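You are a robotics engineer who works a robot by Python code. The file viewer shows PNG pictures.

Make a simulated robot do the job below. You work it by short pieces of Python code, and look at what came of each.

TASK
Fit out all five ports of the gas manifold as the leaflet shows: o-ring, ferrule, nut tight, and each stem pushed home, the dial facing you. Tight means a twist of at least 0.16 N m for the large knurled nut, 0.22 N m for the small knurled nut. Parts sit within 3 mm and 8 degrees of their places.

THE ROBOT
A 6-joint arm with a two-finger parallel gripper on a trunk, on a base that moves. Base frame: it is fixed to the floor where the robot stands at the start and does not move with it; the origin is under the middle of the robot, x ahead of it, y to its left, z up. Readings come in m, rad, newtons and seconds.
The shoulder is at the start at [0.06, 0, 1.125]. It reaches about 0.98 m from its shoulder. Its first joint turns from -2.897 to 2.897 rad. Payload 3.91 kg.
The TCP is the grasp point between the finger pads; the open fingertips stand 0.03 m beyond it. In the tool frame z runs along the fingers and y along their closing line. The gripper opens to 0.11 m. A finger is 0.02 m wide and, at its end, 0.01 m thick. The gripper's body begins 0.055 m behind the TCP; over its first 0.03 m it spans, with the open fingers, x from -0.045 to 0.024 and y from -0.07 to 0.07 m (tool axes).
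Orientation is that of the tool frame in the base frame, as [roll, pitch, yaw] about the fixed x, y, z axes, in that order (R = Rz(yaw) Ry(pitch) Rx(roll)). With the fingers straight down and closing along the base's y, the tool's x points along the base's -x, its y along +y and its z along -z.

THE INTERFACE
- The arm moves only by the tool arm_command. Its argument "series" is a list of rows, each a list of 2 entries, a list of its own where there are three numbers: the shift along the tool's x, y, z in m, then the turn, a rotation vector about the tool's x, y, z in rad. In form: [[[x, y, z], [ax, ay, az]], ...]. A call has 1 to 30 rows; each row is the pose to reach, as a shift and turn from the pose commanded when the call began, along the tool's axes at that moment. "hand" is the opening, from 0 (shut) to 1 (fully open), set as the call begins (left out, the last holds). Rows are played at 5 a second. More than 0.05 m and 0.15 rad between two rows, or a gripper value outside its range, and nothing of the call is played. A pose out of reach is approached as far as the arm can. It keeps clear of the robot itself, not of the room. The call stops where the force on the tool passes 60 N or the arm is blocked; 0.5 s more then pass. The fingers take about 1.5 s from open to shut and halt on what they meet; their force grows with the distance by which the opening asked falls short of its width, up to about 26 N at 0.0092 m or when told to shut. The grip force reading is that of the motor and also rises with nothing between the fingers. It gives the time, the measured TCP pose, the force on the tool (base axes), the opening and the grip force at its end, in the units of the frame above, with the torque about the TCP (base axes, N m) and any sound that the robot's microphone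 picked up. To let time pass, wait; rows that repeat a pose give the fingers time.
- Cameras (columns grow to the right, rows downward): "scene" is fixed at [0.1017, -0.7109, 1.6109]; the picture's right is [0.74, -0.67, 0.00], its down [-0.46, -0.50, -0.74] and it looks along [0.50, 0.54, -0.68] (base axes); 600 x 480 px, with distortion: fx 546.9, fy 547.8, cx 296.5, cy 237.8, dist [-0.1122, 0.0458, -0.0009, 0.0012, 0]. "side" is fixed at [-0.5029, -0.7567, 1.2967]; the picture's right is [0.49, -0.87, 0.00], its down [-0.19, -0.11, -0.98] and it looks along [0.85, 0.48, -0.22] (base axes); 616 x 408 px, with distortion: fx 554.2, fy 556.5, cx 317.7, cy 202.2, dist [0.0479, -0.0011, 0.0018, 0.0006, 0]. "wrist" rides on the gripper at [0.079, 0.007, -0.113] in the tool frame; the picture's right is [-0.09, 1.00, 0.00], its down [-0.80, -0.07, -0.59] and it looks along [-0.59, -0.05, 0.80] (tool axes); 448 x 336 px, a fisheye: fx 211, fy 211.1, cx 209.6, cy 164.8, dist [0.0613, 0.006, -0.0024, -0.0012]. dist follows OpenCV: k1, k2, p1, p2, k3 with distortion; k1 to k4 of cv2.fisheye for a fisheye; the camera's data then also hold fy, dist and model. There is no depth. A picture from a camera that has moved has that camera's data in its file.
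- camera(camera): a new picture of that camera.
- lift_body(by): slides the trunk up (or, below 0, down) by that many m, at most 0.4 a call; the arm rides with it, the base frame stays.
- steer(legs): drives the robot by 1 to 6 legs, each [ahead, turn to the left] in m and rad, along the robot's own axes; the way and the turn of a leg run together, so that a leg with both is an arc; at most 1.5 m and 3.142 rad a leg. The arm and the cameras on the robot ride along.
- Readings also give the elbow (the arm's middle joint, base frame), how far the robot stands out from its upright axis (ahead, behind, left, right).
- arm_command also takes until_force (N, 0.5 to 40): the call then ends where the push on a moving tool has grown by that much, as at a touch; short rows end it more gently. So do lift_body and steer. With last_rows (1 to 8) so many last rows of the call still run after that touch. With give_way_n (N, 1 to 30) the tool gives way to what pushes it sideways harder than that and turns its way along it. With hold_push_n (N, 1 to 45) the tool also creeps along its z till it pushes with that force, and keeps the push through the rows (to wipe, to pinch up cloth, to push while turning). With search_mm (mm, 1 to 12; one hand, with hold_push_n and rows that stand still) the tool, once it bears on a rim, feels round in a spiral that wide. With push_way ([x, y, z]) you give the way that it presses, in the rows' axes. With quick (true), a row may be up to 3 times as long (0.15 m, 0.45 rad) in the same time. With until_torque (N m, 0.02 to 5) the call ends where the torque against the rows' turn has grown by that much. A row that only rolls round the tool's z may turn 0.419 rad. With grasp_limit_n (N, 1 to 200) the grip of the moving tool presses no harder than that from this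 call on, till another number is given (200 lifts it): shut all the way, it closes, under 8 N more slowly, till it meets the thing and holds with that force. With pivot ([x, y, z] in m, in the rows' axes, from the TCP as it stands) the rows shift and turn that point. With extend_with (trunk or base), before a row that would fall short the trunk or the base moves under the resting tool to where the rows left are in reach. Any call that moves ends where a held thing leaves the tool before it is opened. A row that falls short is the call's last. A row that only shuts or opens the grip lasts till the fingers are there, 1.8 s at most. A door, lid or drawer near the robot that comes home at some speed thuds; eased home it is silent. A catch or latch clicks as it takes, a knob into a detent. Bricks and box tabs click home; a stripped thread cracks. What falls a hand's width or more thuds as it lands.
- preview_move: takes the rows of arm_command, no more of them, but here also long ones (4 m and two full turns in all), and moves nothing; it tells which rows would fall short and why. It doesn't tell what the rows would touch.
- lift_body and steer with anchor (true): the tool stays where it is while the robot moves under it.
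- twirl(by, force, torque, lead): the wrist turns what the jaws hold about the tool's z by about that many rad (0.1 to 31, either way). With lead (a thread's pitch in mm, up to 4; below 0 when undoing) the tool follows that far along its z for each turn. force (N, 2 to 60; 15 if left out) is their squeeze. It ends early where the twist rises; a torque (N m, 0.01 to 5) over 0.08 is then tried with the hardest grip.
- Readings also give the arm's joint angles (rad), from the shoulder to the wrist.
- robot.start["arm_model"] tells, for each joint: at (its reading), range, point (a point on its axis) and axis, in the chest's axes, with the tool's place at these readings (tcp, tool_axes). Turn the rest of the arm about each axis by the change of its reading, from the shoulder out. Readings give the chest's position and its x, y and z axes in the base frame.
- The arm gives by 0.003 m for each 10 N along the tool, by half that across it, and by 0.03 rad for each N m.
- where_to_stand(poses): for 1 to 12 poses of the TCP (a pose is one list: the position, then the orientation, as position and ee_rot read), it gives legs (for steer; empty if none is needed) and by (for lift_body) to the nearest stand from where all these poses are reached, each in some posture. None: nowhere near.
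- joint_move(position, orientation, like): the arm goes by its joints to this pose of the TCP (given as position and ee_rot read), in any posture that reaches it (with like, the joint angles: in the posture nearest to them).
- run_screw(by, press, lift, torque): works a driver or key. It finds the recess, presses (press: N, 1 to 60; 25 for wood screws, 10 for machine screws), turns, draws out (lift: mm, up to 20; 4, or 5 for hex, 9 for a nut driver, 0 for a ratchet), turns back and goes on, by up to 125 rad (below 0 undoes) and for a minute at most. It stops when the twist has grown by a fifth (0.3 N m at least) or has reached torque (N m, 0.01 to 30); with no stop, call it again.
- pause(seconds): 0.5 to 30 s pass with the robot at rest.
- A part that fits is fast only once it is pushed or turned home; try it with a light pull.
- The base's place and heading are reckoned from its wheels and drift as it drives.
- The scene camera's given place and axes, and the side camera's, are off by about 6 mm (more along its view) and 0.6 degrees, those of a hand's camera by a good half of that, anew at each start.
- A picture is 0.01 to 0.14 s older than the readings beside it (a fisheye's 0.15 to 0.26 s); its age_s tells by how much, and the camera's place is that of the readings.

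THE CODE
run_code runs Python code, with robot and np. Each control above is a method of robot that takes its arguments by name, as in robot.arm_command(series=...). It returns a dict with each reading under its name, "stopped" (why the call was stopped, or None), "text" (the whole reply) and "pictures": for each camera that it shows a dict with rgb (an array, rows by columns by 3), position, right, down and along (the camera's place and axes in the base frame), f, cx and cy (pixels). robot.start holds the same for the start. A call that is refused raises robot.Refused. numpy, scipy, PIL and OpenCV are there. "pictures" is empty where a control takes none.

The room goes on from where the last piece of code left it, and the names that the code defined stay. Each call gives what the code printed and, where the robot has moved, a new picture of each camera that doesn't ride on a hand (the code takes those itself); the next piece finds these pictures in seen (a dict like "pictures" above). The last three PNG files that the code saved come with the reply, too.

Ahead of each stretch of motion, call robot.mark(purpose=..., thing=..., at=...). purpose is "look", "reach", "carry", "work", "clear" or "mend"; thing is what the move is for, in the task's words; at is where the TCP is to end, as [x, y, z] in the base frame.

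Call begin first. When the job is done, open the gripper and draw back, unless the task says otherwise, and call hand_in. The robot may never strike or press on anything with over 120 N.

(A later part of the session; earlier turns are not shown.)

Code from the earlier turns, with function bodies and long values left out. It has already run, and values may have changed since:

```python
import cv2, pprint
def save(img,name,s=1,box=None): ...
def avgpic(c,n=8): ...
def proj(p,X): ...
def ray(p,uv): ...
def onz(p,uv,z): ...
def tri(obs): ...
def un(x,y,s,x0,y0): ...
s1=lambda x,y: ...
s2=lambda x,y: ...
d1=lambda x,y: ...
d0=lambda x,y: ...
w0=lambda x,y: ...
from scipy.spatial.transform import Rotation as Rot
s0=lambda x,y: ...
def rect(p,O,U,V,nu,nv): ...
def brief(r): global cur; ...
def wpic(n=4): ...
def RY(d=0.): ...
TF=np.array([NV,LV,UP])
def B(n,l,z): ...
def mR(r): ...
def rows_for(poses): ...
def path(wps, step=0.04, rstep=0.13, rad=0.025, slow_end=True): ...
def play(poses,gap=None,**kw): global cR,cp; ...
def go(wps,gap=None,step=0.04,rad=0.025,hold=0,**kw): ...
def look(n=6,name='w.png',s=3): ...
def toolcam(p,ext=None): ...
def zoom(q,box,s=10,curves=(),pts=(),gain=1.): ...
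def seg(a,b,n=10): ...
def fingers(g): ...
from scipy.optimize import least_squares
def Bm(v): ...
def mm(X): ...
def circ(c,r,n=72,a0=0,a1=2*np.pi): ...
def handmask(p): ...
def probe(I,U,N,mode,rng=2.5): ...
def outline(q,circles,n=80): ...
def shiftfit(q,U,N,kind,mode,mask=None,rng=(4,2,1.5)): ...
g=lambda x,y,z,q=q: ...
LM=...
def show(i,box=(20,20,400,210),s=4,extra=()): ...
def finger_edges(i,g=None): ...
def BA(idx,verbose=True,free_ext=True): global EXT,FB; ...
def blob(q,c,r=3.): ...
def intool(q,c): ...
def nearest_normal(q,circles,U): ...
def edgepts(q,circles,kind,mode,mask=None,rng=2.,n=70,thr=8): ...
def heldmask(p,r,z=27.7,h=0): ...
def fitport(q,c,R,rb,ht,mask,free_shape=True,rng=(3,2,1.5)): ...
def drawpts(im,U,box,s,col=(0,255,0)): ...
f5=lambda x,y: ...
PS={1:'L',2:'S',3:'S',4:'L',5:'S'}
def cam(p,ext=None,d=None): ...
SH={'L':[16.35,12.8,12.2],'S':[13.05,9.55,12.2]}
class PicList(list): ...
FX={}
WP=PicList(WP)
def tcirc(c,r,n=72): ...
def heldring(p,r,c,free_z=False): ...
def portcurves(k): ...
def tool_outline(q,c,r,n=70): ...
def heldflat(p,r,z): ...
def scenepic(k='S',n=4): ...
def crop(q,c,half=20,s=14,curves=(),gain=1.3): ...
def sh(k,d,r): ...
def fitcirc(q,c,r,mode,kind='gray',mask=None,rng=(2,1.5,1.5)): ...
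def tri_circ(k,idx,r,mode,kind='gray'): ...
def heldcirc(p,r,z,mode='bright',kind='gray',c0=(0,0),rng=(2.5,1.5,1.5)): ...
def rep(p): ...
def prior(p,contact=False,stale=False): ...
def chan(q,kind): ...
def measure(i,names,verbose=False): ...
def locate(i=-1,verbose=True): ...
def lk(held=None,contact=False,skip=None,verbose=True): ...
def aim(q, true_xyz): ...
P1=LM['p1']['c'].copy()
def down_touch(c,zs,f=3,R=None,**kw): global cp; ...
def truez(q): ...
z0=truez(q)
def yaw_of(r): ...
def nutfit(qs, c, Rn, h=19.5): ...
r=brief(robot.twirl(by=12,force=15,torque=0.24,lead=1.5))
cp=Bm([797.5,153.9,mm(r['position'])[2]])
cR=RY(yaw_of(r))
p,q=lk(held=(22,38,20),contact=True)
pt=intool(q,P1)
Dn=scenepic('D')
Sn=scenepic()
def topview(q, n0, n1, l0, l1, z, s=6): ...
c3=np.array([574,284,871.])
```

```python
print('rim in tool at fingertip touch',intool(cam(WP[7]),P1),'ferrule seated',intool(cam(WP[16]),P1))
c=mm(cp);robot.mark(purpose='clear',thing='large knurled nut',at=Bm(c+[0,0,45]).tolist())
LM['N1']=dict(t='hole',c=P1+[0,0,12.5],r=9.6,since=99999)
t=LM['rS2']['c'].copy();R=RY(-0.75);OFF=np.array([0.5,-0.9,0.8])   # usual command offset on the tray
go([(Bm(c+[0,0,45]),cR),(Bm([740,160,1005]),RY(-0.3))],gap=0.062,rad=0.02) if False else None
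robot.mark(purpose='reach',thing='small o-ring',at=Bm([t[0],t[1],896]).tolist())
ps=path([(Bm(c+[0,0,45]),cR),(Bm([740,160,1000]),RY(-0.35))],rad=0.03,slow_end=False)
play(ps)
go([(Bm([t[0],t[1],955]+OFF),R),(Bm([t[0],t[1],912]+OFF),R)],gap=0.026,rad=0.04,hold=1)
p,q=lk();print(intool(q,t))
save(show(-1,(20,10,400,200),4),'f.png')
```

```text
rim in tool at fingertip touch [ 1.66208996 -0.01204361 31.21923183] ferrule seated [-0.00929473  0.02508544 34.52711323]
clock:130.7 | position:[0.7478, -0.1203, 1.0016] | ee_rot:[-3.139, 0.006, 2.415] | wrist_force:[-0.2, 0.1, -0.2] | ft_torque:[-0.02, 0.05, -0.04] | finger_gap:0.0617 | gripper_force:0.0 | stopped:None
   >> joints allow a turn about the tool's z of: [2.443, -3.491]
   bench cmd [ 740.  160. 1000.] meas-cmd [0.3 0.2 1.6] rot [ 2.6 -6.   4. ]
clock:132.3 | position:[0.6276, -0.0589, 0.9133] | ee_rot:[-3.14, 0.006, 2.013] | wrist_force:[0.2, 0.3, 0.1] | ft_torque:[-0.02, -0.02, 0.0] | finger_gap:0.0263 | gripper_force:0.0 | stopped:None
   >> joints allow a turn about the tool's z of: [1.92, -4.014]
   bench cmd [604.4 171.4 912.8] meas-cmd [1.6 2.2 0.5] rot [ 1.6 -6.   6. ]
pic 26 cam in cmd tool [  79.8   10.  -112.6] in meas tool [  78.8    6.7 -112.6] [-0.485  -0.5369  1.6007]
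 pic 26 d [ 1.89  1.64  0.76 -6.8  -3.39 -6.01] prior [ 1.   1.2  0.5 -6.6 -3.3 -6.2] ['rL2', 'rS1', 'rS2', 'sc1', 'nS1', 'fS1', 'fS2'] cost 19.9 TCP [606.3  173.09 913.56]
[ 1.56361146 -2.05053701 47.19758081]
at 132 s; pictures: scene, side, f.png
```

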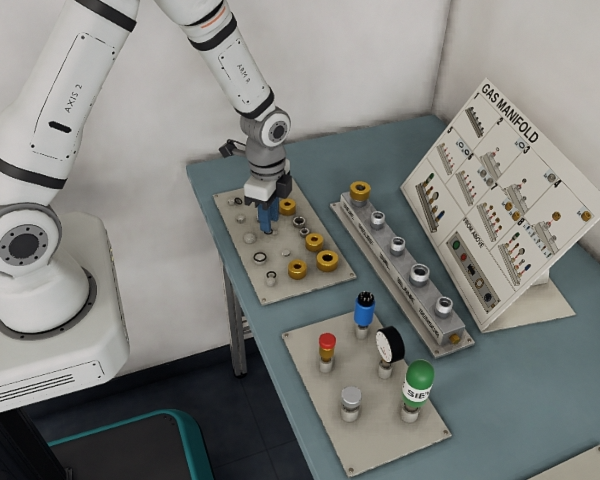

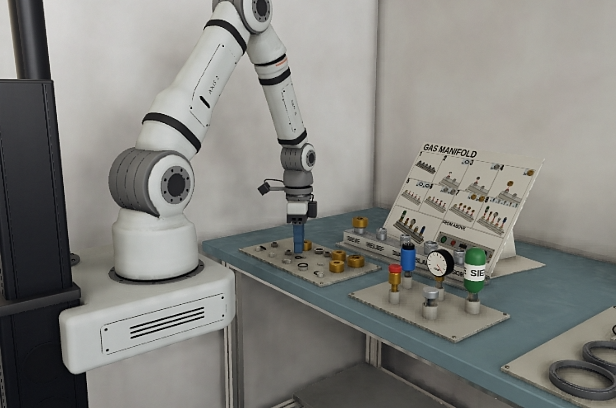

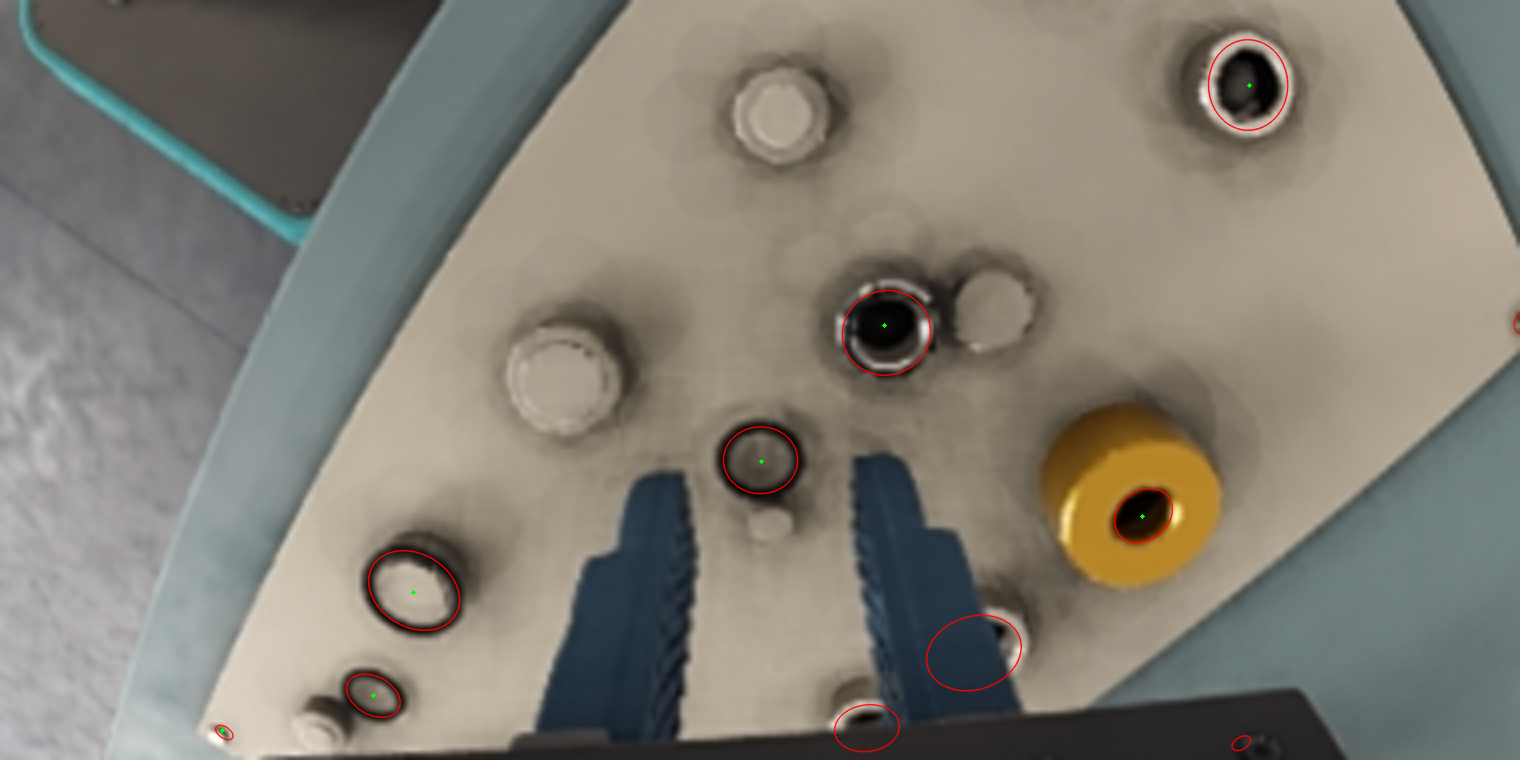

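```python
def toolshift(v): return mm(cp)+TF@(cR@np.array([v[0],v[1],0.]))
c=toolshift(intool(q,t))
down_touch(c,[4,8,11.5,14,15.2,16.1,16.9,17.7,18.5,19.3,20.1,20.9,21.7],2.5)
p,q=lk(contact=True);print(intool(q,t),heldflat(p,7.8,intool(q,t)[2]))
save(crop(q,t,35,12),'f.png')
```

```text
clock:134.8 | position:[0.6243, -0.0583, 0.8959] | ee_rot:[-3.14, 0.006, 2.013] | wrist_force:[-0.4, -0.1, 0.5] | ft_torque:[0.02, -0.02, 0.01] | finger_gap:0.0263 | gripper_force:0.1 | stopped:stopped in row 10: the force on the tool changed by as much as was asked; the commanded pose now lies on the row's line, as far along as the tool got
   >> joints allow a turn about the tool's z of: [1.92, -4.014] / stopped in row 10: the force on the tool changed by as much as was asked; the commanded pose now lies on the row's line, as far along as the tool got
   (cmd pose now unknown: resync)
   bench cmd [602.7 173.  895.9] meas-cmd [0. 0. 0.] rot [ 1.6 -6.   6. ]
   touch; cmd [601.9 171.  896. ]
pic 27 cam in cmd tool [  79.6   10.2 -111.7] in meas tool [  78.2    7.5 -112.3] [-0.4859 -0.5334  1.601 ]
 pic 27 d [ 0.59  1.64 -0.9  -5.2  -3.44 -5.55] prior [ 1.3  1.9  0.  -5.1 -3.6 -5.8] ['rL2', 'rS2', 'nS1', 'fS1', 'fS2'] cost 16.1 TCP [602.46 172.65 895.08]
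[-1.0898065   0.81882385 28.73293591] (array([-1.14,  0.89, 28.73]), np.float64(0.26), np.float64(0.2))
at 135 s; pictures: scene, side, f.png
```

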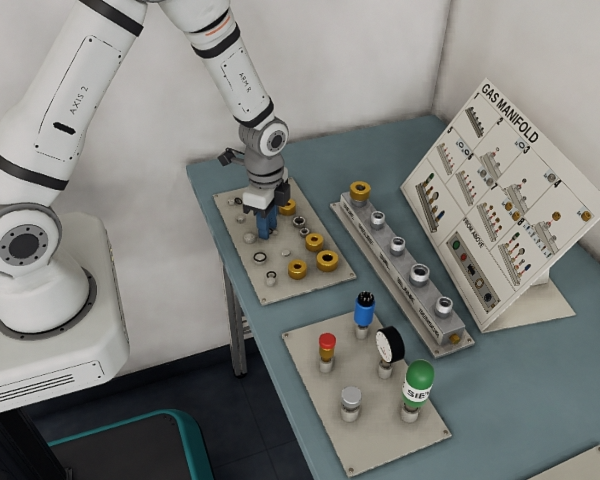

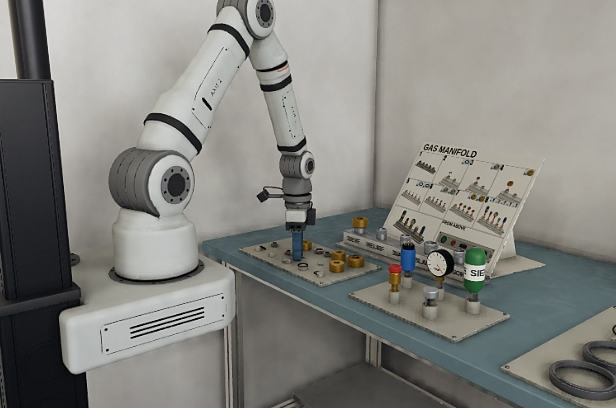

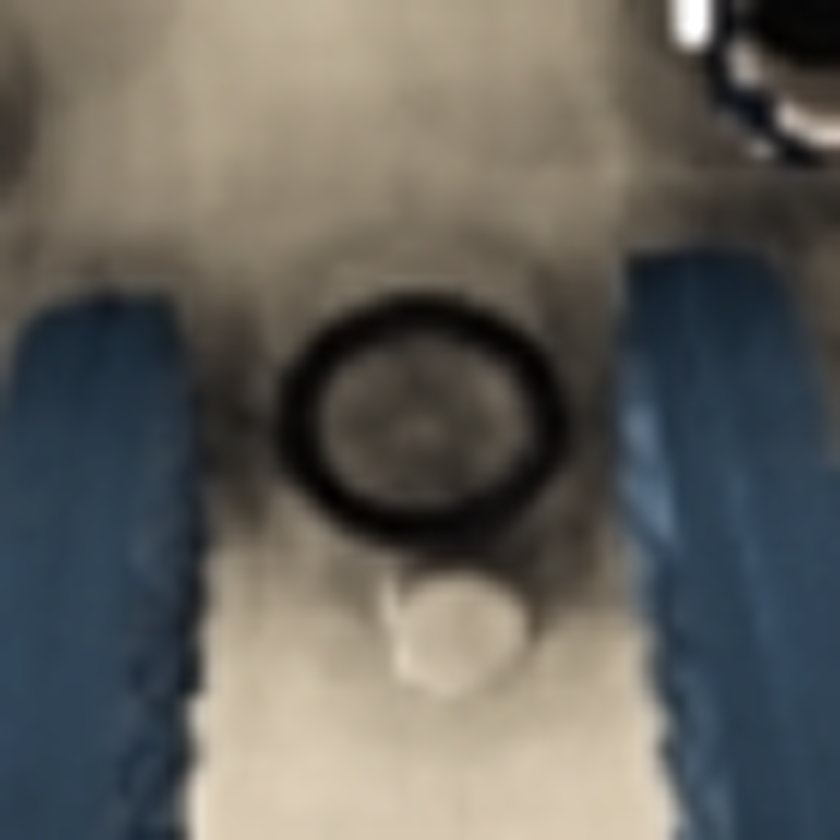

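```python
play([(cp,cR)]*4,gap=0.0,grasp_limit_n=8)
LM['rS2']['gone']=len(WP)
p,q=lk(contact=True,verbose=False);print(heldflat(p,7.8,28.7));a=crop(q,t,35,10)
PT=LM['p2']['c'].copy();OFFP=np.array([0.3,-0.7,0.0])
assert cur['finger_gap']>0.015
robot.mark(purpose='carry',thing='small o-ring',at=Bm(PT+[0,0,32]).tolist())
c=mm(cp)
go([(Bm(c+[0,0,40]),cR),(Bm([740,103,990]),RY(-0.1)),(Bm([PT[0],PT[1],990]+OFFP),RY()),(Bm(PT+[0,0,42]+OFFP),RY())],rad=0.03,hold=1)
p,q=lk(held=(11,29));print(intool(q,PT),heldflat(p,7.8,28.7))
save(np.hstack([a,crop(q,PT,35,10,portcurves('p2'))]),'f.png')
```

```text
clock:136.6 | position:[0.6245, -0.0583, 0.8959] | ee_rot:[-3.14, 0.004, 2.011] | wrist_force:[0.5, 0.5, 0.2] | ft_torque:[0.0, -0.02, -0.01] | finger_gap:0.0179 | gripper_force:6.8 | stopped:None
   >> mean force: [0.05, 0.44, 0.66] / joints allow a turn about the tool's z of: [1.92, -4.014]
   bench cmd [601.9 171.  896. ] meas-cmd [ 1.   2.  -0.1] rot [ 1.6 -4.   8. ]
pic 28 cam in cmd tool [  79.4   10.3 -111.8] in meas tool [  78.4    7.3 -112.2] [-0.4855 -0.5324  1.6012]
(array([-2.1 , -0.12, 28.7 ]), np.float64(-0.03), np.float64(0.19))
clock:139.1 | position:[0.7719, -0.2207, 0.9708] | ee_rot:[-3.136, 0.003, 2.766] | wrist_force:[0.1, -0.9, 0.1] | ft_torque:[0.0, -0.02, -0.02] | finger_gap:0.0179 | gripper_force:6.8 | stopped:None
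   >> joints allow a turn about the tool's z of: [2.793, -2.967]
   bench cmd [799.7  73.9 971. ] meas-cmd [-0.4  1.5 -0.2] rot [ 5.6 -3.   3. ]
pic 29 cam in cmd tool [  78.3    9.8 -112.2] in meas tool [  77.5    7.4 -112.7] [-0.4813 -0.5352  1.5979]
 pic 29 d [ 0.04  1.92 -0.06 -5.39 -3.28 -2.07] prior [ 0.2  1.1  0.1 -5.6 -3.8 -3.4] ['p3', 'p4', 'sc4', 'sc6', 'ms1'] cost 9.5 TCP [799.75  75.82 970.89]
[ 0.47473247 -0.99910162 41.94050064] (array([-2.58,  0.11, 28.7 ]), np.float64(0.22), np.float64(0.21))
at 139 s; pictures: scene, side, f.png
```

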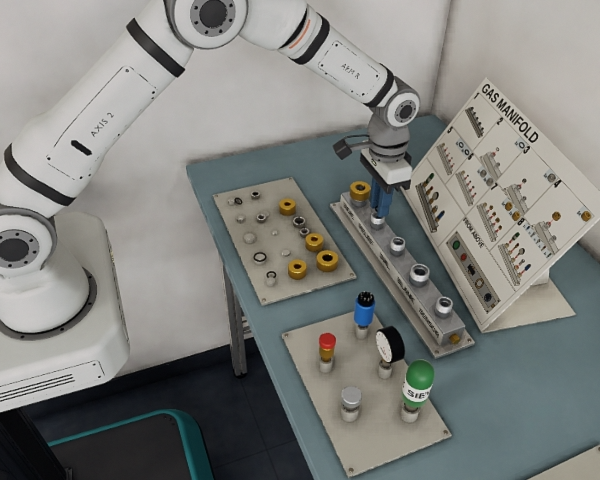

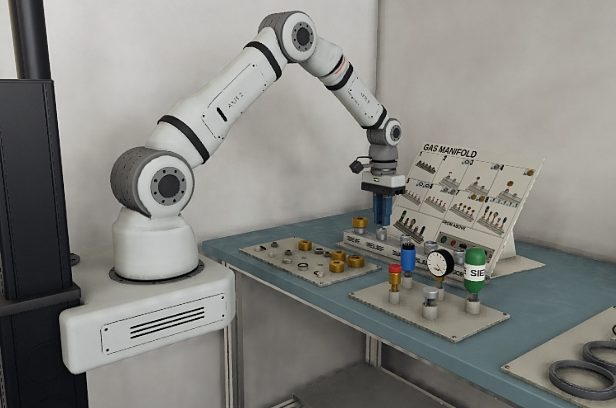

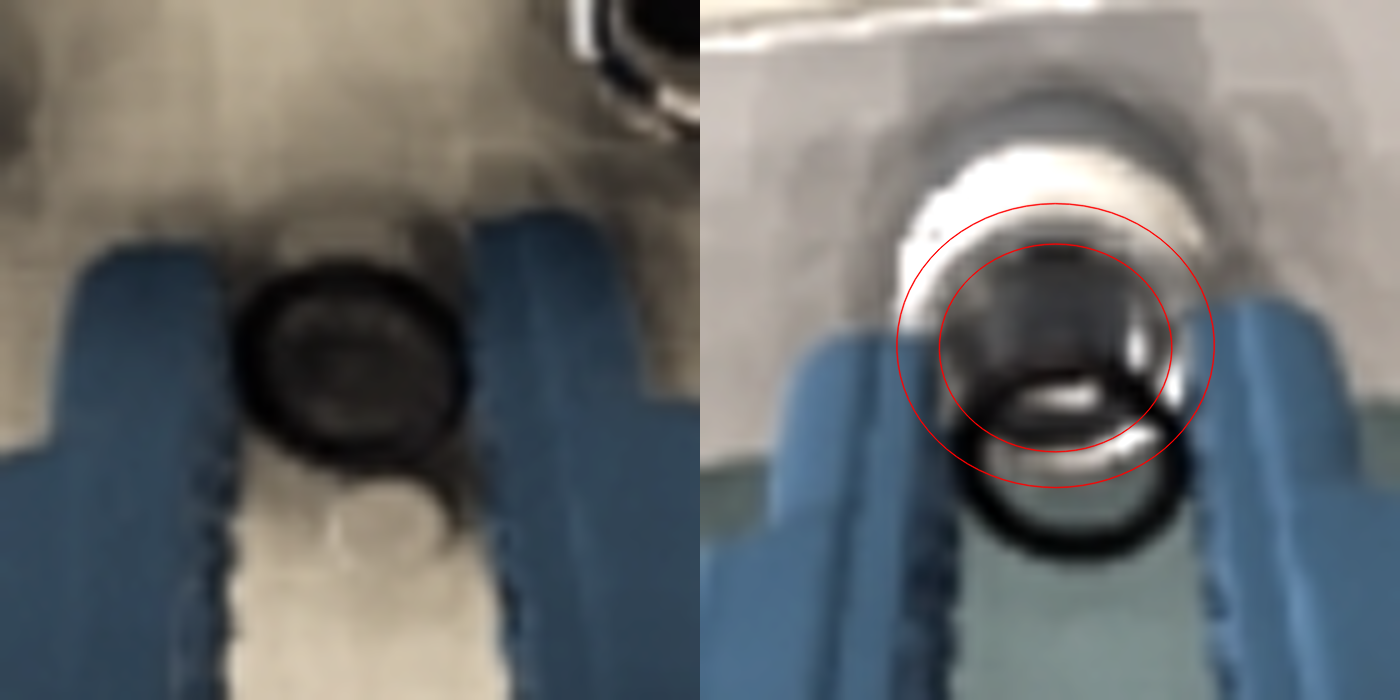

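```python
def ringpts(x,r,n=60):
    t=np.linspace(0,2*np.pi,n,endpoint=False);return (x[:3]+Rot.from_rotvec([x[3],x[4],0]).apply(np.c_[r*np.cos(t),r*np.sin(t),0*t]))/1000
def heldring(p,r,c,sz=.01,tilt0=(0,0),st=(.3,.3)):
    q=toolcam(p);I=chan(q,'gray');x=np.array([c[0],c[1],c[2],*tilt0],float)
    for rg in(2.5,2,1.5):
        U=proj(q,ringpts(x,r));T=np.roll(U,-1,0)-np.roll(U,1,0);N=np.c_[T[:,1],-T[:,0]];N/=np.linalg.norm(N,axis=1)[:,None]
        o,w=probe(I,U,N,'dark',rg);V=U+o[:,None]*N;ok=(w>5)
        f=least_squares(lambda y:np.r_[((proj(q,ringpts(y,r))-V)*N).sum(1)[ok]/.25,(y[2]-c[2])/sz,(y[3]-tilt0[0])/st[0],(y[4]-tilt0[1])/st[1]],x,loss='soft_l1');x=f.x
    return x
ims=[]
for i in(27,28,29):
    x=heldring(WP[i],7.8,[-2,0,28.7]);print(i,x.round(2))
    X=ringpts(x,7.8);ims.append(zoom(toolcam(WP[i]),np.array([193,117,233,157]),12,[(np.vstack([X,X[:1]]),(255,0,0))],gain=1.8))
save(np.hstack(ims),'f.png')
```

```text
27 [-1.09  0.87 28.7  -0.01 -0.02]
28 [-2.09 -0.15 28.7  -0.06  0.01]
29 [-2.66 -0.02 28.7  -0.08 -0.03]
at 139 s; pictures: f.png
```

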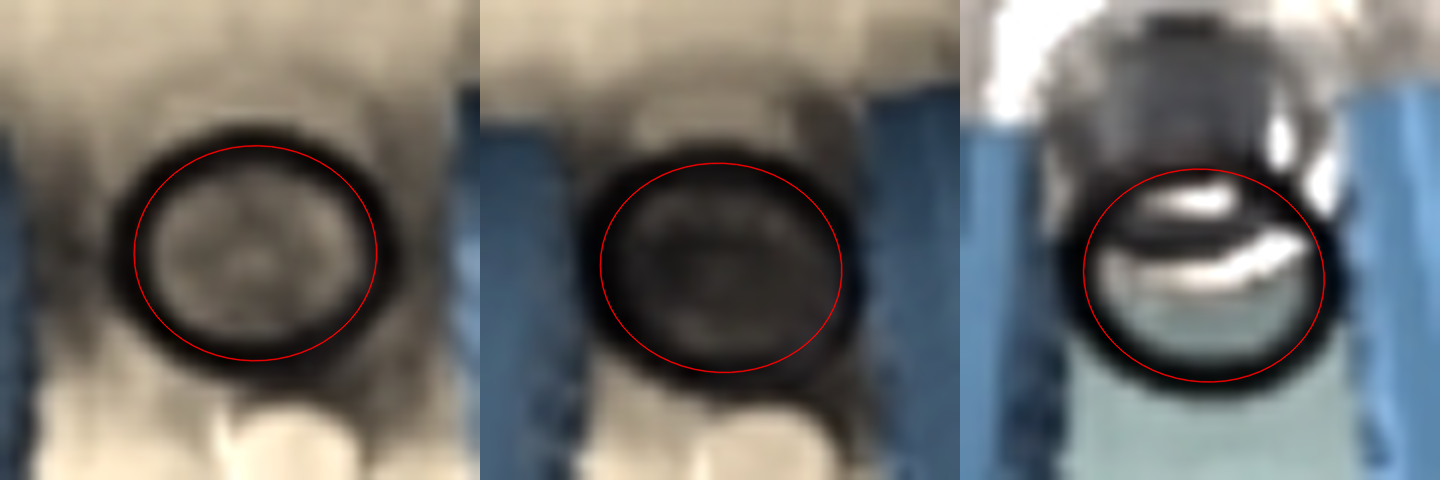

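```python
def servo(q,PT,part,ztool,step=0.005,hold=2,gain=1.):
    v=intool(q,PT);c=toolshift(gain*(v[:2]-np.array(part[:2])));c[2]-=v[2]-ztool
    return go([(Bm(c),cR.copy())],step=step,hold=hold)
servo(q,PT,[-2.1,0],32.3)
p,q=lk(held=(11,29));print(intool(q,PT),heldring(p,7.8,[-2,0,28.2]).round(2))
save(crop(q,PT,35,12,portcurves('p2')+[(circ(PT-[0,0,12.2],13.05),(0,255,0))]),'f.png')
```

```text
clock:140.5 | position:[0.77, -0.2191, 0.9613] | ee_rot:[-3.136, 0.003, 2.766] | wrist_force:[0.1, -0.8, -0.4] | ft_torque:[-0.02, -0.02, -0.02] | finger_gap:0.0179 | gripper_force:6.7 | stopped:None
   >> mean force: [-0.46, 0.21, 0.06] / joints allow a turn about the tool's z of: [2.793, -2.967]
   bench cmd [797.1  72.9 961.3] meas-cmd [-0.2  3.3 -0. ] rot [ 5.6 -3.   3. ]
pic 30 cam in cmd tool [  77.7   10.1 -112.8] in meas tool [  77.2    5.9 -113.1] [-0.4811 -0.533   1.5972]
 pic 30 d [ 0.1   2.09 -0.01 -4.68 -3.2  -1.75] prior [ 0.4  1.9  0.3 -5.2 -3.1 -2.7] ['p3', 'p4', 'sc4', 'sc6', 'ms1'] cost 15.5 TCP [797.23  74.99 961.31]
[-2.07356835 -0.23718206 32.36225938] [-2.37  0.12 28.2  -0.08  0.05]
at 141 s; pictures: scene, side, f.png
```

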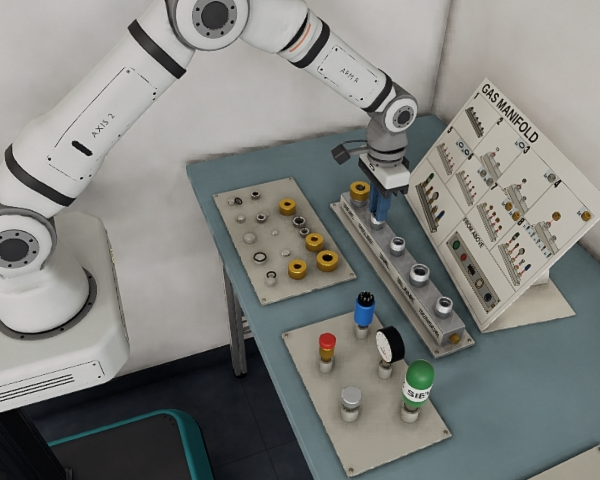

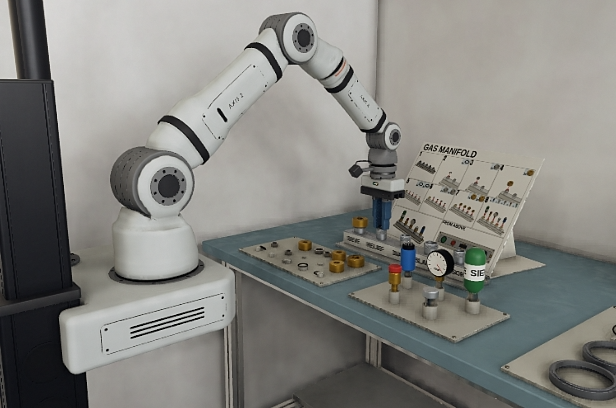

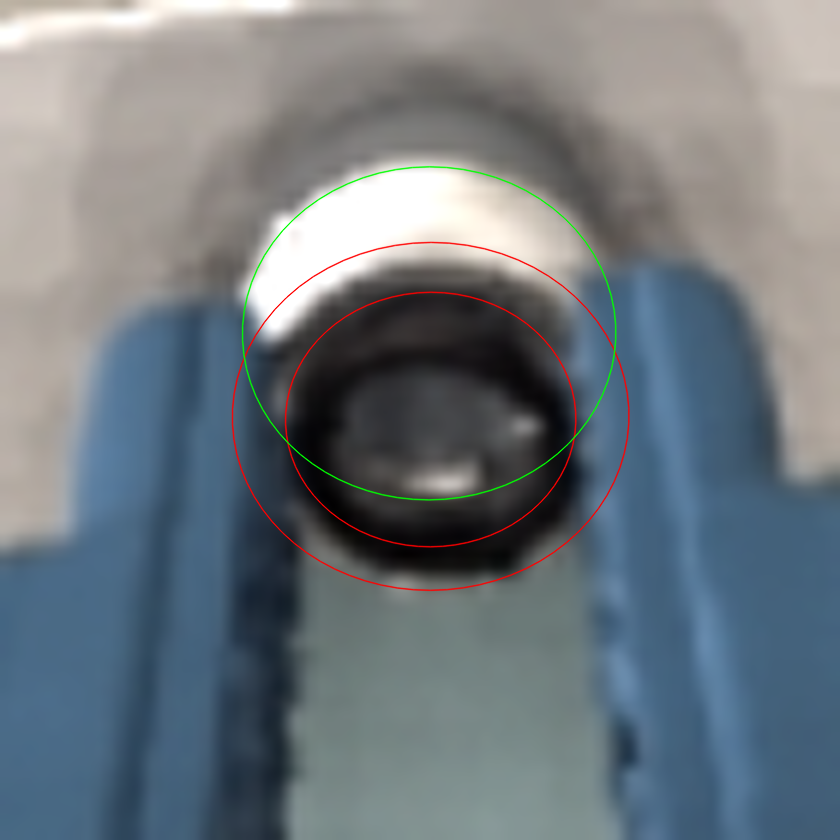

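```python
def release_up(thing,gap,h=32,n=3):
    c=mm(cp);robot.mark(purpose='clear',thing=thing,at=Bm(c+[0,0,h]).tolist())
    return [(cp.copy(),cR.copy())]*n+[(Bm(c+[0,0,z]),cR.copy()) for z in(3,h*.45,h)]
def chain(pre,wps,**kw):
    # rows 'pre', then a smooth path on from their end
    global cp,cR
    c0,R0=cp,cR;cp,cR=pre[-1];ps=path(wps,**kw);cp,cR=c0,R0;return pre+ps
play(release_up('small o-ring',0.026),gap=0.026)
LM['p2']['gone']=len(WP)
t=LM['rS1']['c'].copy();R=RY(1.22);OFF=np.array([0,-1.2,0.3])
robot.mark(purpose='reach',thing='small o-ring',at=Bm([t[0],t[1],896]).tolist())
go([(Bm([730,68,995]),RY(.35)),(Bm([t[0],t[1],955]+OFF),R),(Bm([t[0],t[1],912]+OFF),R)],rad=0.04,hold=1)
p,q=lk();print(intool(q,t))
Sn=scenepic();L=LM['p2']
save(np.vstack([show(-1,(20,10,380,200),4),np.hstack([crop(cam(FX['S']),L['c'],12,20),crop(Sn,L['c'],12,20),crop(Sn,L['c'],12,20,[(circ(L['c']-[0,0,2],7.8),(0,255,0))])])]),'f.png')
```

```text
clock:142.4 | position:[0.77, -0.2191, 0.9931] | ee_rot:[-3.136, 0.005, 2.766] | wrist_force:[0.3, -0.7, -0.5] | ft_torque:[0.01, 0.02, -0.05] | finger_gap:0.0261 | gripper_force:0.1 | stopped:None
   >> joints allow a turn about the tool's z of: [2.793, -2.967]
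   bench cmd [797.1  72.9 993.3] meas-cmd [-0.2  3.3 -0.2] rot [ 5.6 -5.   3. ]
clock:145.3 | position:[0.5497, -0.1583, 0.9128] | ee_rot:[-3.141, -0.002, -2.298] | wrist_force:[0.2, -0.4, -0.8] | ft_torque:[-0.01, -0.03, 0.02] | finger_gap:0.0261 | gripper_force:0.0 | stopped:None
   >> joints allow a turn about the tool's z of: [4.189, -1.745]
   bench cmd [569.6  51.  912.3] meas-cmd [-0.   1.7  0.5] rot [0.6 2.  3.8]
pic 31 cam in cmd tool [  77.3    7.8 -113.7] in meas tool [  79.1    6.9 -113. ] [-0.4794 -0.5277  1.599 ]
 pic 31 d [-1.19  0.72  0.28 -2.86 -1.19 -1.87] prior [ 0.1  1.   0.7 -2.  -0.7 -3.2] ['rS1', 'sc4', 'sc6', 'nS3', 'nL2'] cost 12.6 TCP [568.43  51.73 912.58]
[-0.96548009 -0.85924067 46.23955979]
at 145 s; pictures: scene, side, f.png
```

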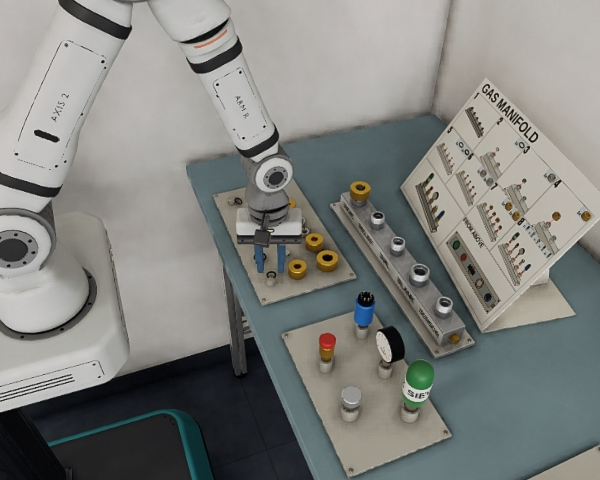

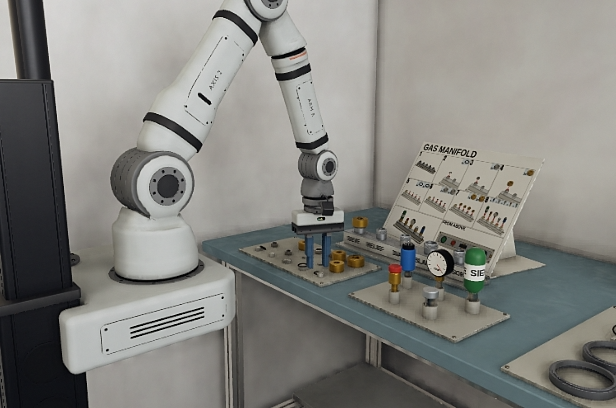

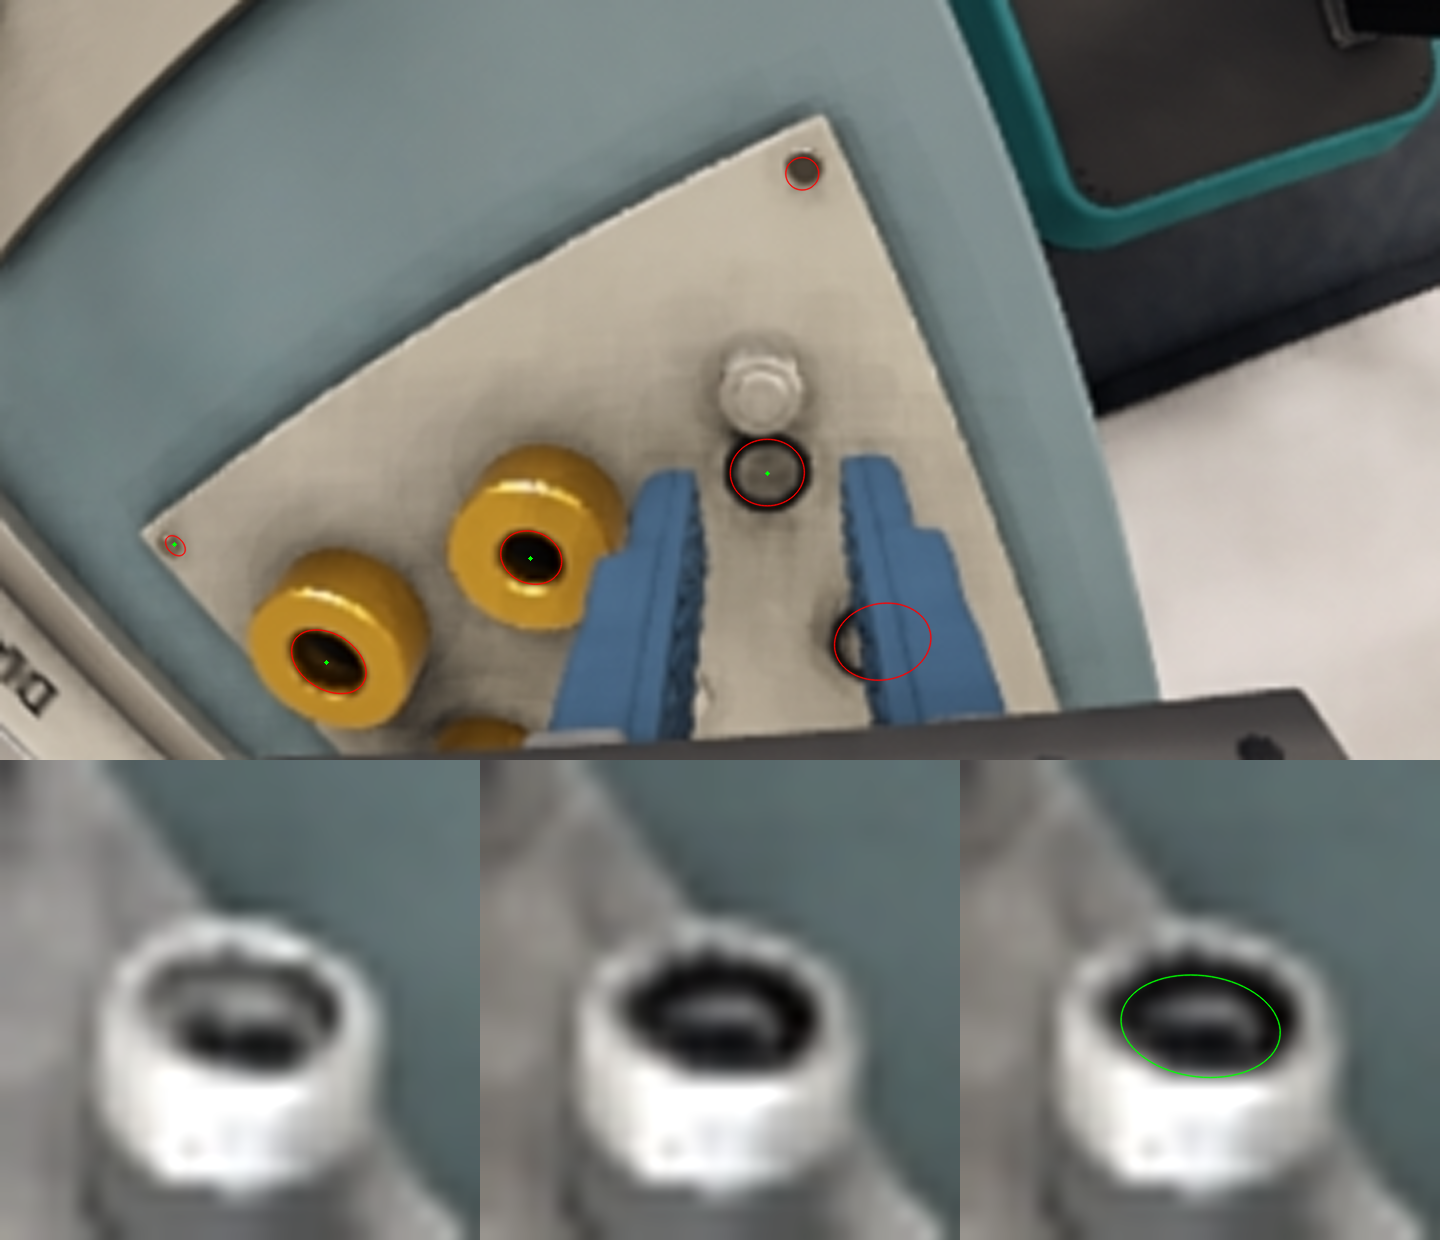

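```python
def pick_flat(t,q):
    v=intool(q,t);c=toolshift(v[:2]*0.8);D_=v[2]-28.7
    zs=[z for z in(4,8,11.5,14) if z<D_-2.5]+list(np.arange(D_-2.2,D_+4.5,.8))
    r=down_touch(c,zs,2.5);assert r['stopped']
    p,q=lk(contact=True);print(intool(q,t),heldflat(p,7.8,28.7));return p,q
p,q=pick_flat(t,q);v=intool(q,t);assert abs(v[2]-28.7)<1 and abs(v[1])<2.5
play([(cp,cR)]*4,gap=0.0,grasp_limit_n=8)
LM['rS1']['gone']=len(WP)
p,q=lk(contact=True,verbose=False);hr=heldring(p,7.8,[0,0,28.7]);print(hr.round(2));a=crop(q,t,35,10)
assert cur['finger_gap']>0.015
PT=LM['p3']['c'].copy();OFFP=np.array([0.0,-1.5,0.0])+[hr[0],0,0]
robot.mark(purpose='carry',thing='small o-ring',at=Bm(PT+[0,0,32]).tolist())
c=mm(cp)
go([(Bm(c+[0,0,45]),cR),(Bm([740,8,990]),RY(0.2)),(Bm([PT[0],PT[1],990]+OFFP),RY()),(Bm(PT+[0,0,42]+OFFP),RY())],rad=0.03,hold=1)
p,q=lk(held=(11,29));print(intool(q,PT),heldring(p,7.8,hr[:3]).round(2))
save(np.vstack([np.hstack([a,crop(q,PT,35,10,portcurves('p3'))]),show(-1,(20,10,370,200),4)]),'f.png')
```

```text
clock:147.6 | position:[0.5509, -0.1572, 0.8963] | ee_rot:[-3.141, -0.002, -2.298] | wrist_force:[-1.4, 1.0, 0.7] | ft_torque:[0.02, 0.02, 0.0] | finger_gap:0.0261 | gripper_force:0.0 | stopped:stopped in row 9: the force on the tool changed by as much as was asked; the commanded pose now lies on the row's line, as far along as the tool got
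   >> joints allow a turn about the tool's z of: [4.189, -1.745] / stopped in row 9: the force on the tool changed by as much as was asked; the commanded pose now lies on the row's line, as far along as the tool got
   (cmd pose now unknown: resync)
   bench cmd [570.3  54.1 896.3] meas-cmd [0. 0. 0.] rot [0.6 2.  3.8]
   touch; cmd [570.5  51.5 896.4]
pic 32 cam in cmd tool [  75.6    7.7 -112.4] in meas tool [  78.3    6.3 -112.3] [-0.479  -0.5267  1.6008]
 pic 32 d [-0.04  0.87 -1.47 -2.39 -0.01 -4.23] prior [ 0.3  2.8 -0.  -2.3 -0.1 -3.9] ['rS1', 'sc4', 'nS3', 'nL2'] cost 7.6 TCP [570.49  52.37 894.93]
[ 0.38967133  0.7809199  28.59210066] (array([ 0.32,  0.8 , 28.7 ]), np.float64(0.16), np.float64(0.11))
clock:149.4 | position:[0.5514, -0.1595, 0.8955] | ee_rot:[-3.141, -0.002, -2.298] | wrist_force:[0.3, 0.6, 0.4] | ft_torque:[0.04, -0.02, 0.0] | finger_gap:0.0177 | gripper_force:8.0 | stopped:None
   >> mean force: [0.0, -0.05, 0.71] / joints allow a turn about the tool's z of: [4.189, -1.745]
   bench cmd [570.5  51.5 896.4] meas-cmd [ 1.1  0.7 -0.9] rot [0.6 2.  3.8]
pic 33 cam in cmd tool [  76.9    7.9 -111.6] in meas tool [  78.2    8.3 -112.3] [-0.4799 -0.525   1.6004]
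[-0.84 -0.26 28.7  -0.   -0.  ]
clock:152.5 | position:[0.7418, -0.2966, 0.9706] | ee_rot:[-3.133, 0.0, 2.765] | wrist_force:[0.4, 0.4, 0.9] | ft_torque:[-0.01, 0.05, 0.0] | finger_gap:0.0181 | gripper_force:7.7 | stopped:None
   >> joints allow a turn about the tool's z of: [2.967, -2.793]
   bench cmd [799.5  -7.4 971. ] meas-cmd [-0.6  1.2 -0.4] rot [8.6 0.  4. ]
pic 34 cam in cmd tool [  79.5    9.1 -110.9] in meas tool [  78.9    6.7 -111.4] [-0.4745 -0.5346  1.5982]
 pic 34 d [ 0.26  0.14 -1.68 -9.04  0.05 -3.62] prior [-0.4  0.6 -0.5 -8.9  0.1 -4.2] ['p4', 'p5', 'sc4', 'sc6'] cost 10.0 TCP [799.73  -7.27 969.29]
[-0.58348928  1.72369052 40.30435299] [-0.83  0.07 28.7   0.03  0.01]
at 152 s; pictures: scene, side, f.png
```

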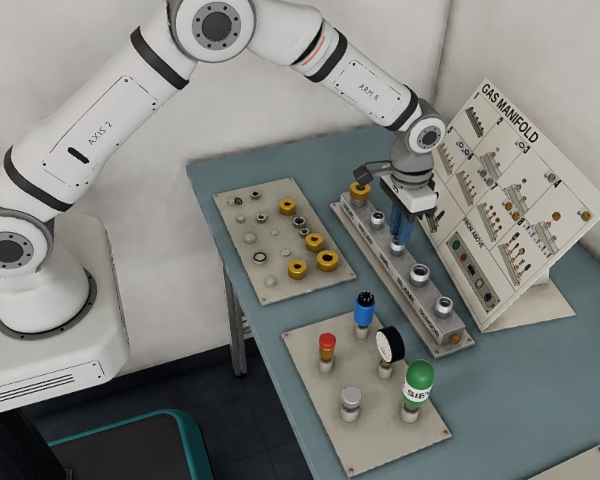

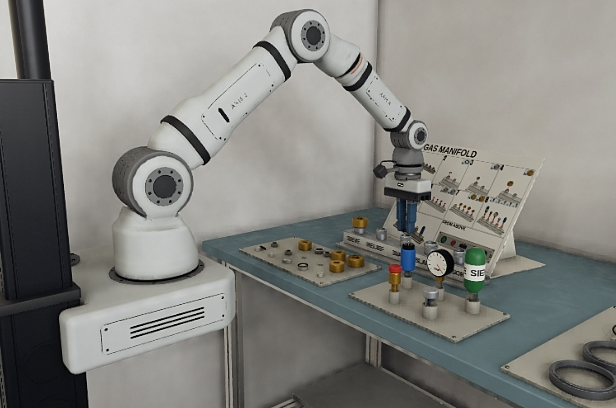

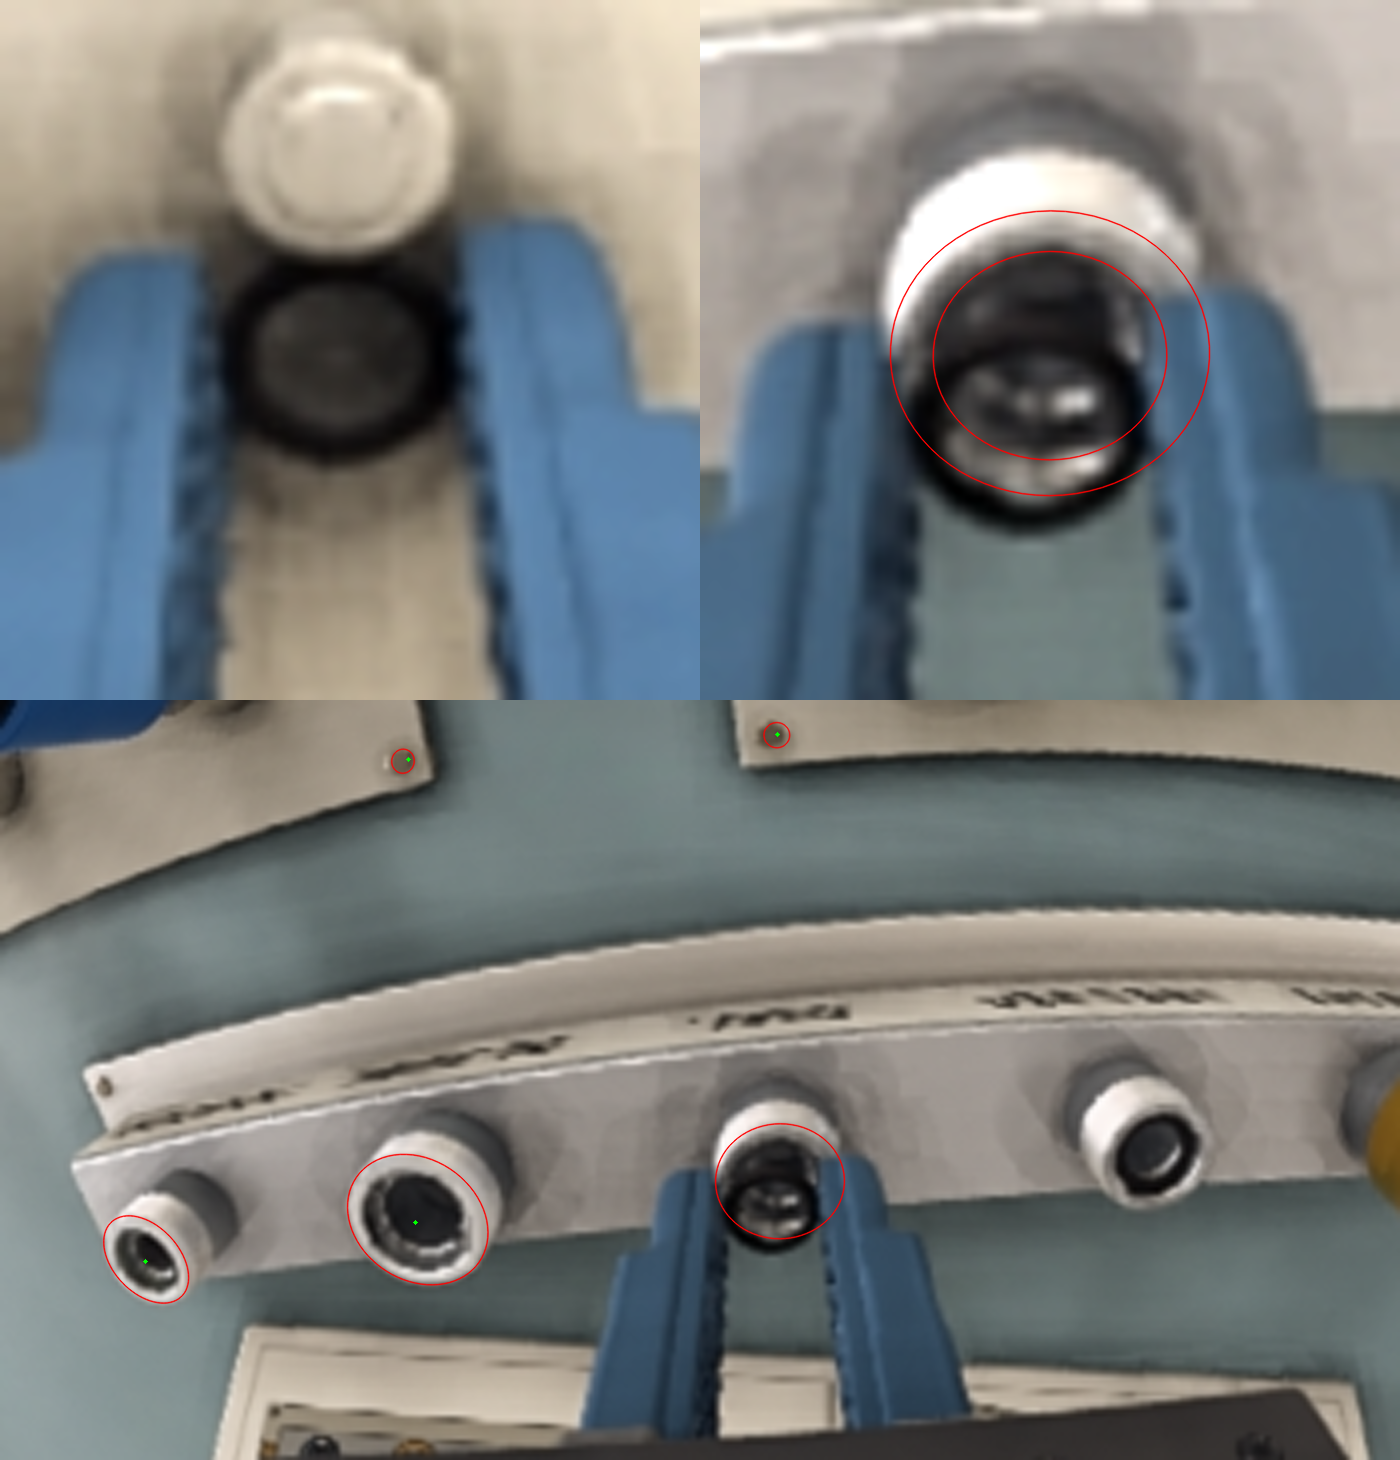

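```python
PC={k:LM['p%d'%k]['c'].copy() for k in range(1,6)}
STATE={1:'nut',2:'ring',3:'empty',4:'empty',5:'empty'}
FTOP={'L':9.6,'S':9.6}
def partmask(q,c,r,z0,z1,shape):
    m=np.zeros(shape,np.uint8);U=np.vstack([proj(q,circ(c+[0,0,z],r)) for z in(z0,z1)]);cv2.fillConvexPoly(m,cv2.convexHull(np.round(U).astype(np.int32)),1);return m>0
def locate2(i=-1,verbose=True):
    i=i%len(WP);p=WP[i];m0=heldmask(p,*p['held']) if 'held' in p else handmask(p)
    for rg in(2,1.5,1.5):
        q=cam(p);E=[]
        for k in range(1,6):
            if STATE[k] in('nut','stem'): continue
            R_,rb,ht=SH[PS[k]];c=PC[k];u=proj(q,Bm(c))[0]
            if not(25<u[0]<410 and 10<u[1]<190): continue
            m=m0|(partmask(q,c,rb+1.5,0,10,m0.shape) if STATE[k]=='ferrule' else False)
            cs=[(c,R_),(c-[0,0,ht],R_)];U,w=edgepts(q,cs,'gray','down',m,rg,thr=14)
            if len(U)>8: E.append((cs,U,k))
            if STATE[k]=='empty' and not m0[int(u[1])+8,int(u[0])]:
                cs=[(c,rb)];U,w=edgepts(q,cs,'gray','up',m,rg,thr=14)
                if len(U)>8: E.append((cs,U,k))
        ks=[k for k in p['obs'] if LM[k]['t']!='port']
        X=Bm(np.array([LM[k]['c'] for k in ks]).reshape(-1,3));U0=np.array([p['obs'][k][0] for k in ks]).reshape(-1,2);s=np.array([max(p['obs'][k][1]*1.5,.5 if LM[k]['t']=='blob' else 0) for k in ks]).reshape(-1,1)
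        def res(d):
            q=cam(p,None,d/1000);return np.concatenate([nearest_normal(q,cs,U)/.7 for cs,U,k in E]+[((proj(q,X)-U0)/s).ravel() if ks else [],(d-p['d0'])/p['sig']])
        f=least_squares(res,p['d']*1000,loss='soft_l1',diff_step=None,x_scale=1.);p['d']=f.x/1000
    q=cam(p)
    if verbose: print('  loc2 d',f.x.round(2),[(k,len(U),round(float(np.median(nearest_normal(q,cs,U))),2)) for cs,U,k in E],'TCP',mm(q['tp']).round(2))
    return q
q=locate2();print(intool(q,PT))
servo(q,PT,[-0.83,-0.1],32.3)
p,q=lk(held=(11,29));q=locate2();print(intool(q,PT),heldring(p,7.8,hr[:3]).round(2))
save(crop(q,PT,35,12,portcurves('p3')+[(circ(PT-[0,0,12.2],13.05),(0,255,0))]),'f.png')
```

```text
loc2 d [ 0.25  0.47 -1.19 -7.59 -0.2  -5.22] [(2, 63, -0.0), (3, 31, 0.2), (4, 70, -0.1), (4, 70, 0.0), (5, 64, 0.0), (5, 70, -0.0)] TCP [799.72  -6.94 969.78]
[-0.58182895  1.3407986  40.80048369]
clock:153.5 | position:[0.7422, -0.2956, 0.9625] | ee_rot:[-3.133, -0.001, 2.766] | wrist_force:[-0.1, 0.2, 0.6] | ft_torque:[0.02, -0.01, 0.02] | finger_gap:0.0181 | gripper_force:8.2 | stopped:None
   >> mean force: [0.22, -0.29, 0.28] / joints allow a turn about the tool's z of: [2.967, -2.967]
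   bench cmd [799.2  -6.  962.5] meas-cmd [-0.3  0.8  0. ] rot [8.6 1.  3. ]
pic 35 cam in cmd tool [  78.1   10.3 -112.6] in meas tool [  77.9    8.2 -112.6] [-0.4742 -0.5344  1.5972]
 pic 35 d [-0.18  1.47  0.22 -7.81  0.63 -3.53] prior [ 0.1  0.9  0.2 -9.1  0.7 -3.3] ['p4', 'p5', 'ms1', 'ms2'] cost 3.4 TCP [799.05  -4.5  962.69]
  loc2 d [ 0.17  0.98 -0.46 -8.1   0.59 -3.73] [(2, 64, -0.01), (3, 25, 0.1), (4, 70, -0.1), (4, 70, -0.1), (5, 65, -0.0), (5, 70, 0.0)] TCP [799.4   -4.99 962.01]
[-0.94684551 -0.6492239  33.04490674] [-0.75  0.15 28.7   0.04  0.07]
at 154 s; pictures: scene, side, f.png
```

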